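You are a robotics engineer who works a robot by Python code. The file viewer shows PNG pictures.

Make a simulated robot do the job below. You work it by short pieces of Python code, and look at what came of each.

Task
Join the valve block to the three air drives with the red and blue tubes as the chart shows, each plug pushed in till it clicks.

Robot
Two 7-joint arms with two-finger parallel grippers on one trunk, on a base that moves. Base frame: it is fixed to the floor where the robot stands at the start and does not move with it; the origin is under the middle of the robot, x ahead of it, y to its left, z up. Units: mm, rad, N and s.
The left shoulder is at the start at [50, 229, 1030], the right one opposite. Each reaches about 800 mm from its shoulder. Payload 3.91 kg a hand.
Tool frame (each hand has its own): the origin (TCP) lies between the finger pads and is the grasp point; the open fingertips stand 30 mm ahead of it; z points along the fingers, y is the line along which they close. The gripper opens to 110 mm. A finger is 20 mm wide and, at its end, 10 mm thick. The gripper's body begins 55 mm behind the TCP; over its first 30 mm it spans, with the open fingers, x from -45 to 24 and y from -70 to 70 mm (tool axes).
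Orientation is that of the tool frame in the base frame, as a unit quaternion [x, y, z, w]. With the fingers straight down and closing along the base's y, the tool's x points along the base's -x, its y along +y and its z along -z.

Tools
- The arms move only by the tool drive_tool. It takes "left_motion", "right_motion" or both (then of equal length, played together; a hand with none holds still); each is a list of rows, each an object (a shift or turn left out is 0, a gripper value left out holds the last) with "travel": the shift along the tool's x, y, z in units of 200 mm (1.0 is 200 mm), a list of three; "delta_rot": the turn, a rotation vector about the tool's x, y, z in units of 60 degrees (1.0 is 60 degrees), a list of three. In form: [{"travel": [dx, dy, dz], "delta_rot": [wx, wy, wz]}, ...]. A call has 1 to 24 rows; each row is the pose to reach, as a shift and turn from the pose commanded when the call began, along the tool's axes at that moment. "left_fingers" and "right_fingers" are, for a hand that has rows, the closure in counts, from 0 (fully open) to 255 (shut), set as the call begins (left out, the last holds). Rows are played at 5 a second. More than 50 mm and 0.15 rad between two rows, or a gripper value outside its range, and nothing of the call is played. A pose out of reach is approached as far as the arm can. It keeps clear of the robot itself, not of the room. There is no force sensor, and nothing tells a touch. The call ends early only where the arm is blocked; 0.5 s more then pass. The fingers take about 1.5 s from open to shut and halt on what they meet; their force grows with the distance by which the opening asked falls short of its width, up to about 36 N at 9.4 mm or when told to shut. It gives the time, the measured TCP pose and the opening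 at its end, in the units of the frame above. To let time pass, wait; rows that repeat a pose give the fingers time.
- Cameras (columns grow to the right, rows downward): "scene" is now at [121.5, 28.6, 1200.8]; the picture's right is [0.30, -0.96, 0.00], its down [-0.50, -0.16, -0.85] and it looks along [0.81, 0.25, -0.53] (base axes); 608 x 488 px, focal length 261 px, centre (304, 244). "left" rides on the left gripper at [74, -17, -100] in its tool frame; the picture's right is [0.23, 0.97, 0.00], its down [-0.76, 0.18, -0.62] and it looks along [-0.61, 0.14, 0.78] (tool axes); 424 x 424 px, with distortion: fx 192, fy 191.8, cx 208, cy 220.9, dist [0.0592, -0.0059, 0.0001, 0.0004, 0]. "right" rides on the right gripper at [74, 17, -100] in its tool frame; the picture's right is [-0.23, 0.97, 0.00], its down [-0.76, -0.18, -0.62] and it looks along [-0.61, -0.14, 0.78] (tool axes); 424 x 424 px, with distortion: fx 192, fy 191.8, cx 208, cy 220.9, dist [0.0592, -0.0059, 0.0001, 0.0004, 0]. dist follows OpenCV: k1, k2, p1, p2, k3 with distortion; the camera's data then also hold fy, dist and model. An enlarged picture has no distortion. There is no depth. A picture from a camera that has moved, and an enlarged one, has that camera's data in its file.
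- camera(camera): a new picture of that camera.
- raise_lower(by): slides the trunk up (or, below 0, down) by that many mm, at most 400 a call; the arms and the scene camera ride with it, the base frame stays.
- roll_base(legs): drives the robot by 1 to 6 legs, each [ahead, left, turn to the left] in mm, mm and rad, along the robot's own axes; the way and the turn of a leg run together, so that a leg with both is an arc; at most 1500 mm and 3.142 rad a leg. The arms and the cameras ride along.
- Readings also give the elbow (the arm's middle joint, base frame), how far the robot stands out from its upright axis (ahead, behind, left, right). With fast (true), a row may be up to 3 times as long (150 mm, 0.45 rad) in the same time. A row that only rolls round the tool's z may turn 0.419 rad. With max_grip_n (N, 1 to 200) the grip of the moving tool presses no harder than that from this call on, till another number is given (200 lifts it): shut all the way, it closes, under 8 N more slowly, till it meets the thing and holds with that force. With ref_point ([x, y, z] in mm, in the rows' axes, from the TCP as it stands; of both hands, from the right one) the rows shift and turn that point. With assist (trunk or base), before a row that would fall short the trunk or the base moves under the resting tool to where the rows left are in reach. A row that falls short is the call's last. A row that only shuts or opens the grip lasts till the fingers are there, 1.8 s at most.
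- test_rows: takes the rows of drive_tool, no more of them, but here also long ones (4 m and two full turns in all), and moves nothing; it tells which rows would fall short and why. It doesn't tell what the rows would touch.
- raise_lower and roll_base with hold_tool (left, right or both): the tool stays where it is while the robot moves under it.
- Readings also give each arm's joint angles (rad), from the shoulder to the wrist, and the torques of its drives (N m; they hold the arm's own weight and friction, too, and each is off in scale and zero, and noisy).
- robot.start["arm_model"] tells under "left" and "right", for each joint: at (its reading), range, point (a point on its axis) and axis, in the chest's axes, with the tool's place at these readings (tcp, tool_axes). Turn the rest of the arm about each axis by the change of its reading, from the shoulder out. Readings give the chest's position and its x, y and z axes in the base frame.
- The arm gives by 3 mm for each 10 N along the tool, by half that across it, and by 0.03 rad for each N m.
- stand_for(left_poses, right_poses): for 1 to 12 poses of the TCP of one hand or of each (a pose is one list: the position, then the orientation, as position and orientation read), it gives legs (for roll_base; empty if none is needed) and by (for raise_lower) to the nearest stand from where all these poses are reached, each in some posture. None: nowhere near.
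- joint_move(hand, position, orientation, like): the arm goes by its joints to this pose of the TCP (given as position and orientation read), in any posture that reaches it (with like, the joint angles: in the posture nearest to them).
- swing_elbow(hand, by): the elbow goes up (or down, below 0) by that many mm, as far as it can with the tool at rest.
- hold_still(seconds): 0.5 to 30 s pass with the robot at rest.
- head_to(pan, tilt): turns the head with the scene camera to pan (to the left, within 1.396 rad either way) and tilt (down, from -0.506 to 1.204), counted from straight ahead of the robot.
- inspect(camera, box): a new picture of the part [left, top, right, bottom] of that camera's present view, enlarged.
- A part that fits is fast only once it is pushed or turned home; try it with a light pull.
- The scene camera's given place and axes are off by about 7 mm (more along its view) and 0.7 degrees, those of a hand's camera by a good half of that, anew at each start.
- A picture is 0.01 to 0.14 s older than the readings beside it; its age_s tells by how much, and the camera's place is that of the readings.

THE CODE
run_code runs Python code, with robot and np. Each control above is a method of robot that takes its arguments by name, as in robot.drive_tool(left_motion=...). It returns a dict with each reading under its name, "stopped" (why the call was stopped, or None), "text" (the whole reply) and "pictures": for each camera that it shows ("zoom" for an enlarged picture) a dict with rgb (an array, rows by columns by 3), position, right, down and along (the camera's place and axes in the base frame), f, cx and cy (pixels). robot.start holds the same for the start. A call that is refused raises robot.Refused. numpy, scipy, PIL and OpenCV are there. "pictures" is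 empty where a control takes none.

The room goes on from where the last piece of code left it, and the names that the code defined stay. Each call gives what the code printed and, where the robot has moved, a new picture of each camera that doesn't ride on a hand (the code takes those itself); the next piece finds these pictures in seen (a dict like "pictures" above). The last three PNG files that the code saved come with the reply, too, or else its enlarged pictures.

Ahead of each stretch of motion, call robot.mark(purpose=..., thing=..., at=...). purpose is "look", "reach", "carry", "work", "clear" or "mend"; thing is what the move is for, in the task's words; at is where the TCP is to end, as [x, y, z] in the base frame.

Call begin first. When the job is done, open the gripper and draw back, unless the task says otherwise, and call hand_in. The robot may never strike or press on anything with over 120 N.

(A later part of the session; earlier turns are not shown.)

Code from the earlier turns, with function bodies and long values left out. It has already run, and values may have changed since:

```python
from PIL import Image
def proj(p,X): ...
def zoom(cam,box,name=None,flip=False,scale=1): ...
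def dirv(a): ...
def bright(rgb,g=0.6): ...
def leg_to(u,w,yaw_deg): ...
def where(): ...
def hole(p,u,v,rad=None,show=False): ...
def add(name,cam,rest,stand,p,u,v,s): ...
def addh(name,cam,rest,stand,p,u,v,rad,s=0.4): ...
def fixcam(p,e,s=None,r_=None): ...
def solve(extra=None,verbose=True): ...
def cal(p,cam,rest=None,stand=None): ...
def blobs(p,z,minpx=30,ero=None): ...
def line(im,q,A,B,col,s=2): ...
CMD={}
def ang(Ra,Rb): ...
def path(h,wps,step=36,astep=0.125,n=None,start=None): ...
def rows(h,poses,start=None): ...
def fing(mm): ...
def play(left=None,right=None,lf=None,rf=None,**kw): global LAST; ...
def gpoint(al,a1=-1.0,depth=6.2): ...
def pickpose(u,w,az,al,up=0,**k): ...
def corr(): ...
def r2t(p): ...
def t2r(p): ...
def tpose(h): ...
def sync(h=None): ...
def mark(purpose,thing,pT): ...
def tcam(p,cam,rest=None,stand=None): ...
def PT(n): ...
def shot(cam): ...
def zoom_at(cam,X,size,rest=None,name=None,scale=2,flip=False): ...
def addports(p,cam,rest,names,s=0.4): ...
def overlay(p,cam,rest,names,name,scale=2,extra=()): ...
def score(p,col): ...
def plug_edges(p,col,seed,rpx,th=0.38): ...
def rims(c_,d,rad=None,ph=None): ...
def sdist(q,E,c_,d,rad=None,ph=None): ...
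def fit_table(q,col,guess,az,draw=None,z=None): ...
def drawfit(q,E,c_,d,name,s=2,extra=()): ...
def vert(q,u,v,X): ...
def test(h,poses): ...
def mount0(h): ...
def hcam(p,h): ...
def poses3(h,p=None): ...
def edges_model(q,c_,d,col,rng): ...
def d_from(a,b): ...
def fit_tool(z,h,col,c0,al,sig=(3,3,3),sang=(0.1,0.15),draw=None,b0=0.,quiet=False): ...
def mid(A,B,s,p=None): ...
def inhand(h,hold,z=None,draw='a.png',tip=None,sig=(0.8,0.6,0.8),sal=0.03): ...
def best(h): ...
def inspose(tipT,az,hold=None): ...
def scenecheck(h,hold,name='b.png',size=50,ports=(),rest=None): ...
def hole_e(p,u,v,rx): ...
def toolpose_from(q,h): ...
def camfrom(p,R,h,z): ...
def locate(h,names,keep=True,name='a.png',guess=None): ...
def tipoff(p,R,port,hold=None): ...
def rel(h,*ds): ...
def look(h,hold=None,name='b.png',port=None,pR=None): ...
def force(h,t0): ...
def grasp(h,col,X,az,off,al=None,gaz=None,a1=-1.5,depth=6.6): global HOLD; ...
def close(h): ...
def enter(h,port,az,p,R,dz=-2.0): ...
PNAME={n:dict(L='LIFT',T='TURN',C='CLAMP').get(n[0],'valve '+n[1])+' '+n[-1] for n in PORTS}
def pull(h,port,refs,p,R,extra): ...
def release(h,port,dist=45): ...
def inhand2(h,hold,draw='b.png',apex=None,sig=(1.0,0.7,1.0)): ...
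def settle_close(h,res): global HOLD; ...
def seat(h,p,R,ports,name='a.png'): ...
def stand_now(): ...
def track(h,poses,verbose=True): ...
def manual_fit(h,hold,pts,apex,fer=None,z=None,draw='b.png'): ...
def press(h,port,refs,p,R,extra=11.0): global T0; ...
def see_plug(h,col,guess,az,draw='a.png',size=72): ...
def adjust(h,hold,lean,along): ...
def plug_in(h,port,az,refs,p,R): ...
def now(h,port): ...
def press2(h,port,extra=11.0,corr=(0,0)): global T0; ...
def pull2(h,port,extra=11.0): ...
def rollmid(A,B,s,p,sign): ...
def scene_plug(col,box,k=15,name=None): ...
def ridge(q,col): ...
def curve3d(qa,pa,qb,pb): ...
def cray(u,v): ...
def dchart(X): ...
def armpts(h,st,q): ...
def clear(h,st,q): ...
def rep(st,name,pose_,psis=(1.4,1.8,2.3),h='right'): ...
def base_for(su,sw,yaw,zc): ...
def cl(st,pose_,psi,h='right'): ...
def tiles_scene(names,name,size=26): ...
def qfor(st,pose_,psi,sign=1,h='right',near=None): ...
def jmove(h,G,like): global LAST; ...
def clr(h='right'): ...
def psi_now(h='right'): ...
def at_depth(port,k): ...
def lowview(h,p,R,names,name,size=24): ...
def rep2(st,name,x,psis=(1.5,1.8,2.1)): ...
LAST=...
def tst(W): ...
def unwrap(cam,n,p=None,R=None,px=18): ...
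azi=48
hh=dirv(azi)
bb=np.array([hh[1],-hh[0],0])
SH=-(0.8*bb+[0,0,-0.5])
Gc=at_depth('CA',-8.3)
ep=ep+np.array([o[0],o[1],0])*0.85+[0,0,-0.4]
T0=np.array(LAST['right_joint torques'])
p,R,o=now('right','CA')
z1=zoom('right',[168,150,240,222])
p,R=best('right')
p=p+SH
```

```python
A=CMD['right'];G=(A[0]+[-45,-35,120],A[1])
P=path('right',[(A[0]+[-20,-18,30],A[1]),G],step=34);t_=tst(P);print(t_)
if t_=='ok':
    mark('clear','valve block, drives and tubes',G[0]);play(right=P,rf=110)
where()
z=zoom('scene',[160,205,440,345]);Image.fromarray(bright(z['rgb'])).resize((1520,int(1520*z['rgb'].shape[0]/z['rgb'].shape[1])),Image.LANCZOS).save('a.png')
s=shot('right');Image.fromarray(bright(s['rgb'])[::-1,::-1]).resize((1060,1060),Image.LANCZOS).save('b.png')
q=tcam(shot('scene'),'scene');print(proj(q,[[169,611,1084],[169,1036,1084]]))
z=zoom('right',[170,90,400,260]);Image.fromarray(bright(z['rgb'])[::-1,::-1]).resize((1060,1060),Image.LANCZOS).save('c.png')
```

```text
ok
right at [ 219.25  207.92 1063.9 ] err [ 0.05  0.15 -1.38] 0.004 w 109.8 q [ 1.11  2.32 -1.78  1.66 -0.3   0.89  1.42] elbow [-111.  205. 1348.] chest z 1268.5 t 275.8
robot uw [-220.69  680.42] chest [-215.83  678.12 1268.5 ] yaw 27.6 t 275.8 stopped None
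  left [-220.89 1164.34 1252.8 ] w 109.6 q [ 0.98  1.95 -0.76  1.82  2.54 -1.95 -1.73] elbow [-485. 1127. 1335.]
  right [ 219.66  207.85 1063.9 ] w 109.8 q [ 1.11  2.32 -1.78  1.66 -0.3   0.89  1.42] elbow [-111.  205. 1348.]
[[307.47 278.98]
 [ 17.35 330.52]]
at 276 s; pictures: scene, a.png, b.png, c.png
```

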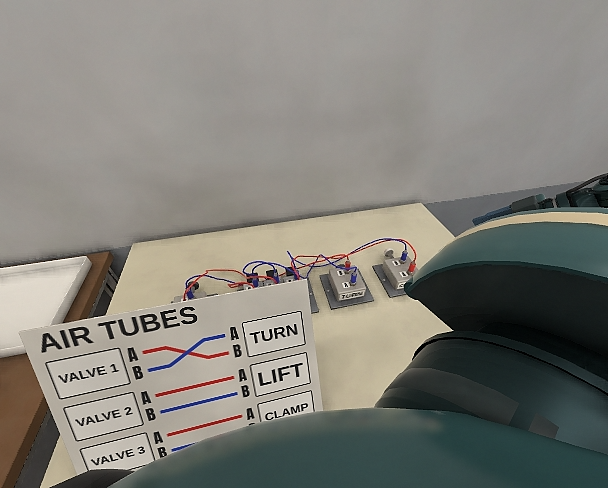

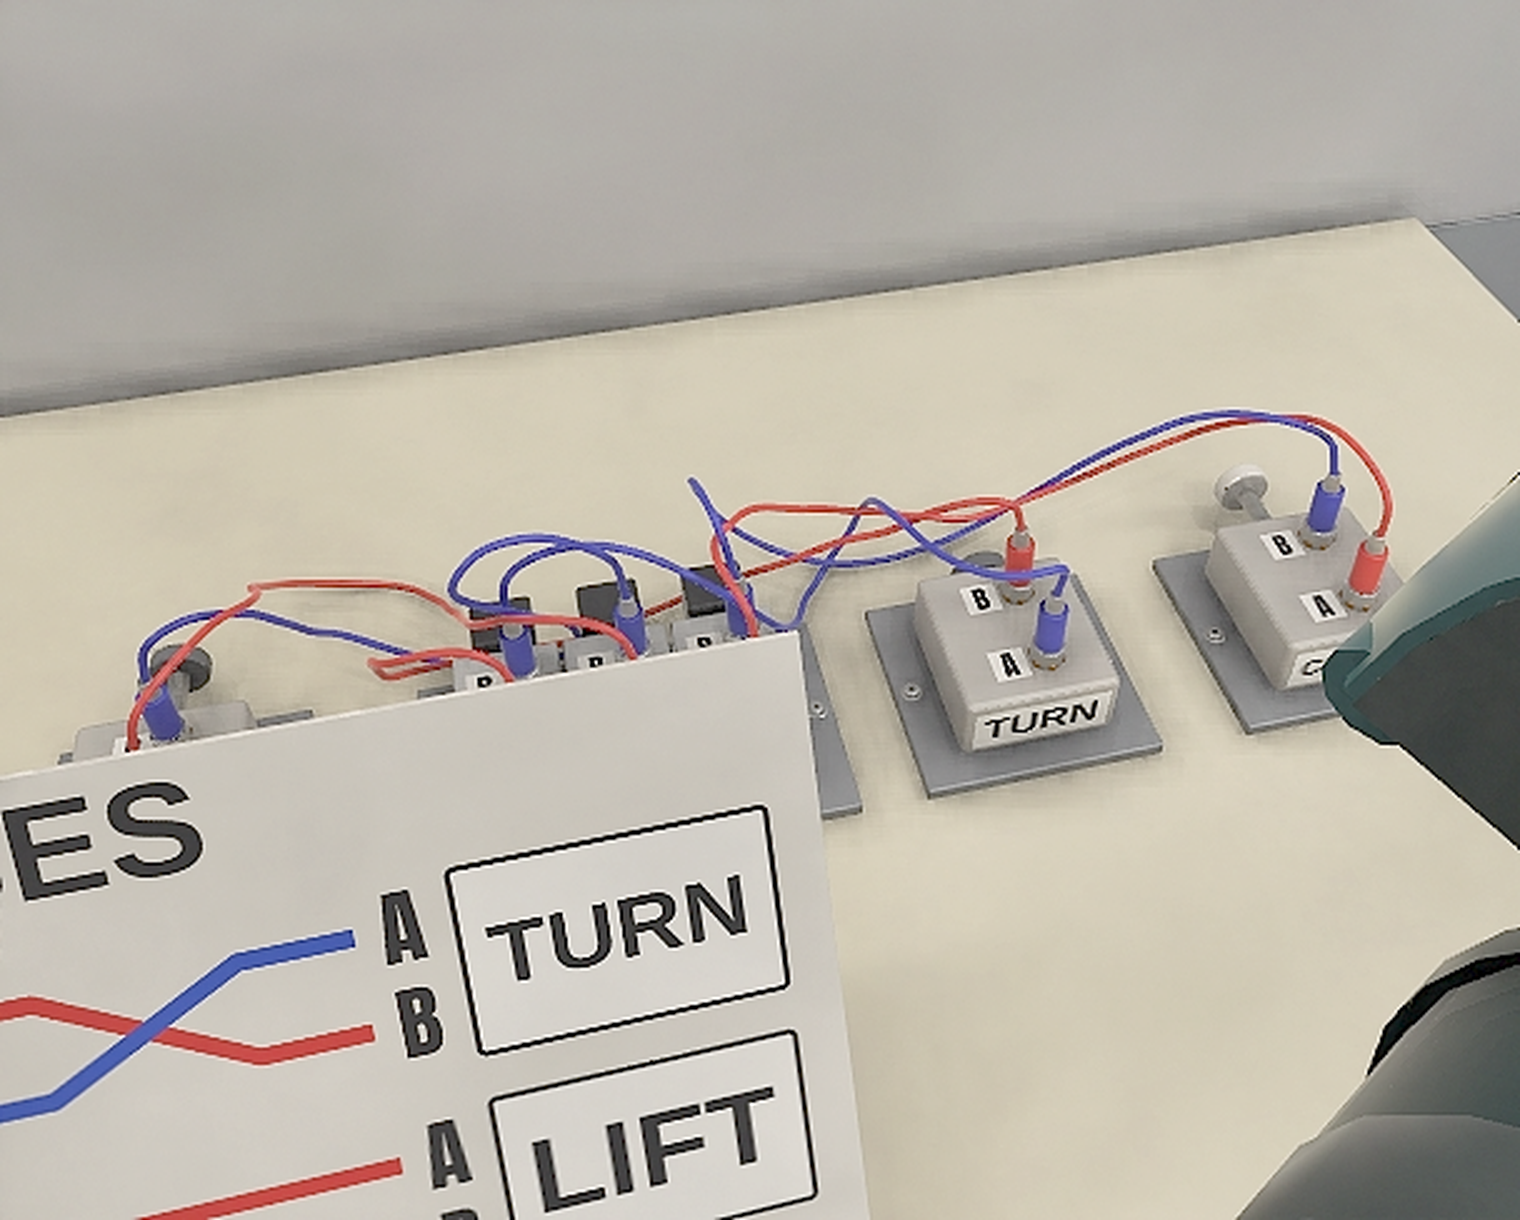

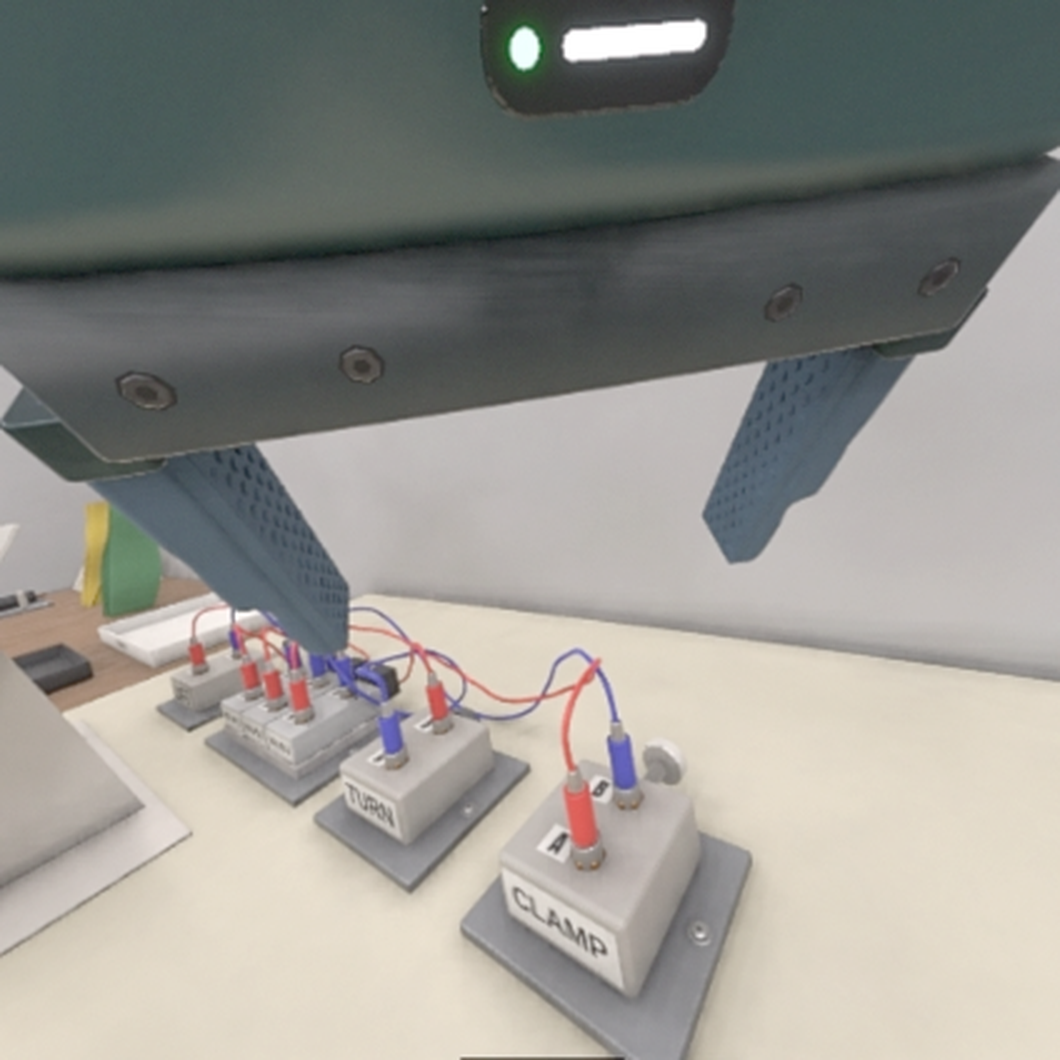

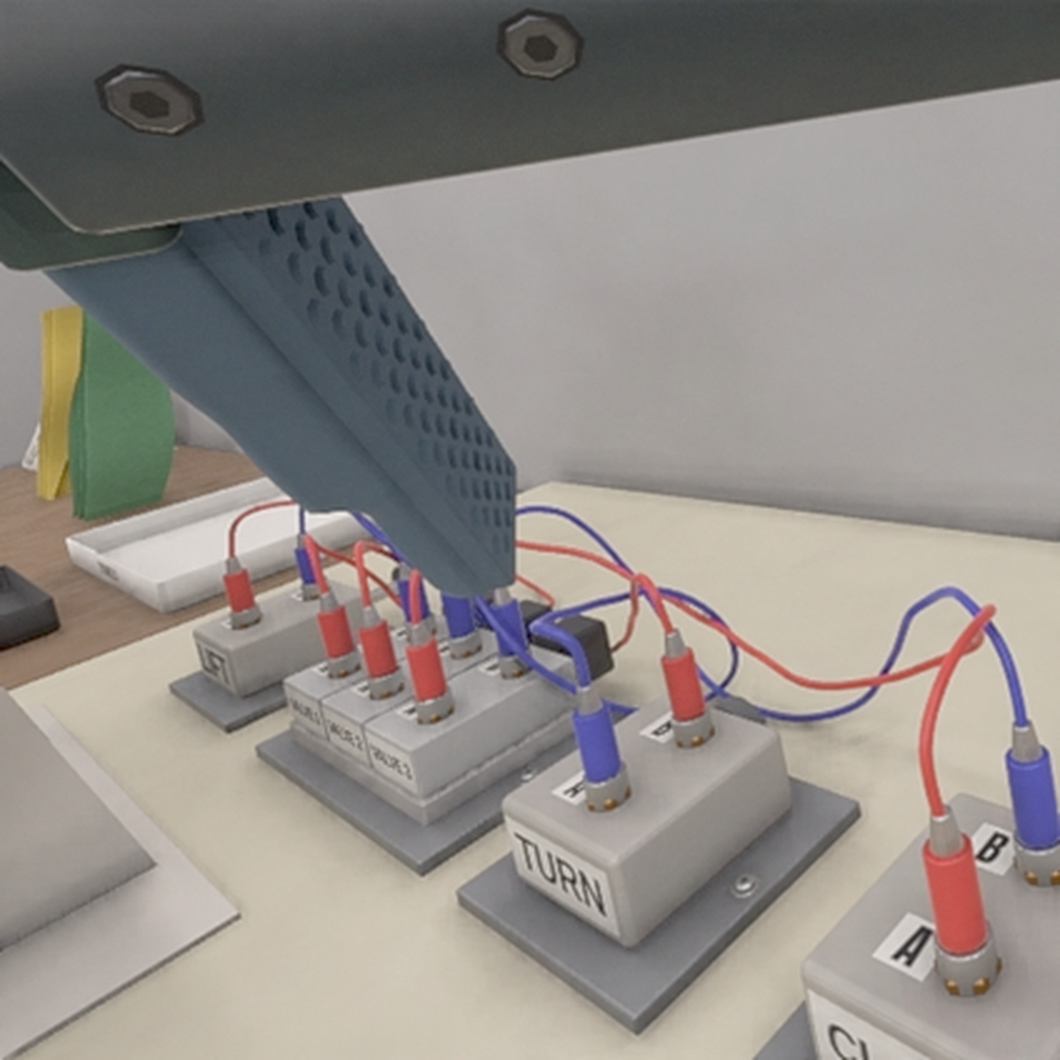

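```python
p,R=best('right');p=p+SH
lowview('right',p,R,['LA','LB','V1A','V2B','V3B','TA','TB','CA'],'a.png')
```

```text
at 276 s; pictures: a.png
```

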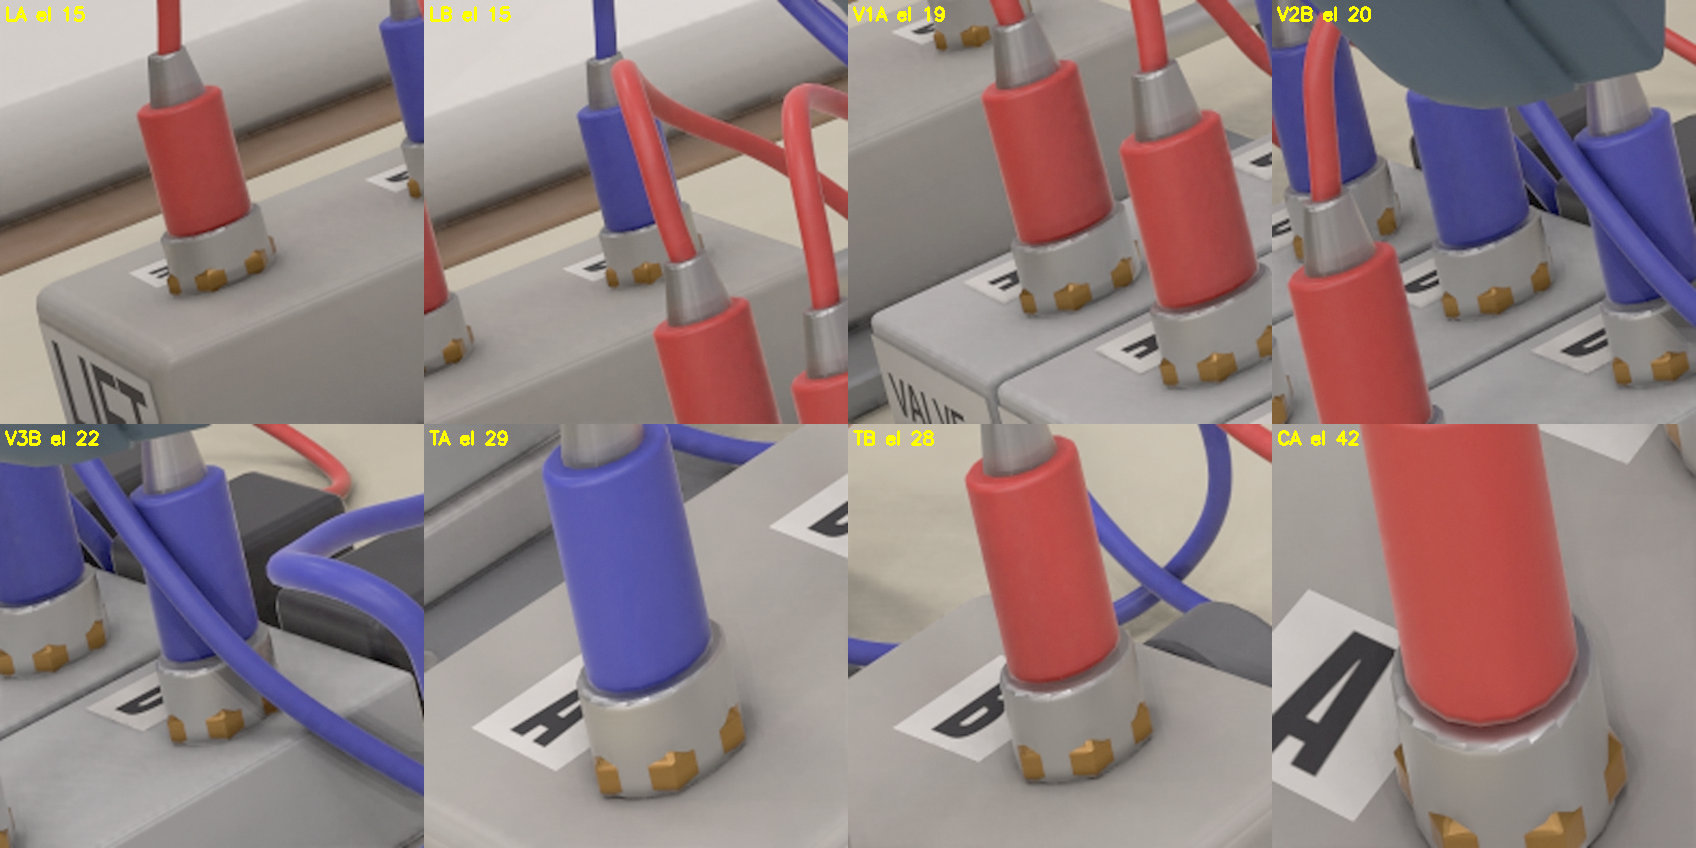

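Request:
hand_in()

```text
Handed in.
```

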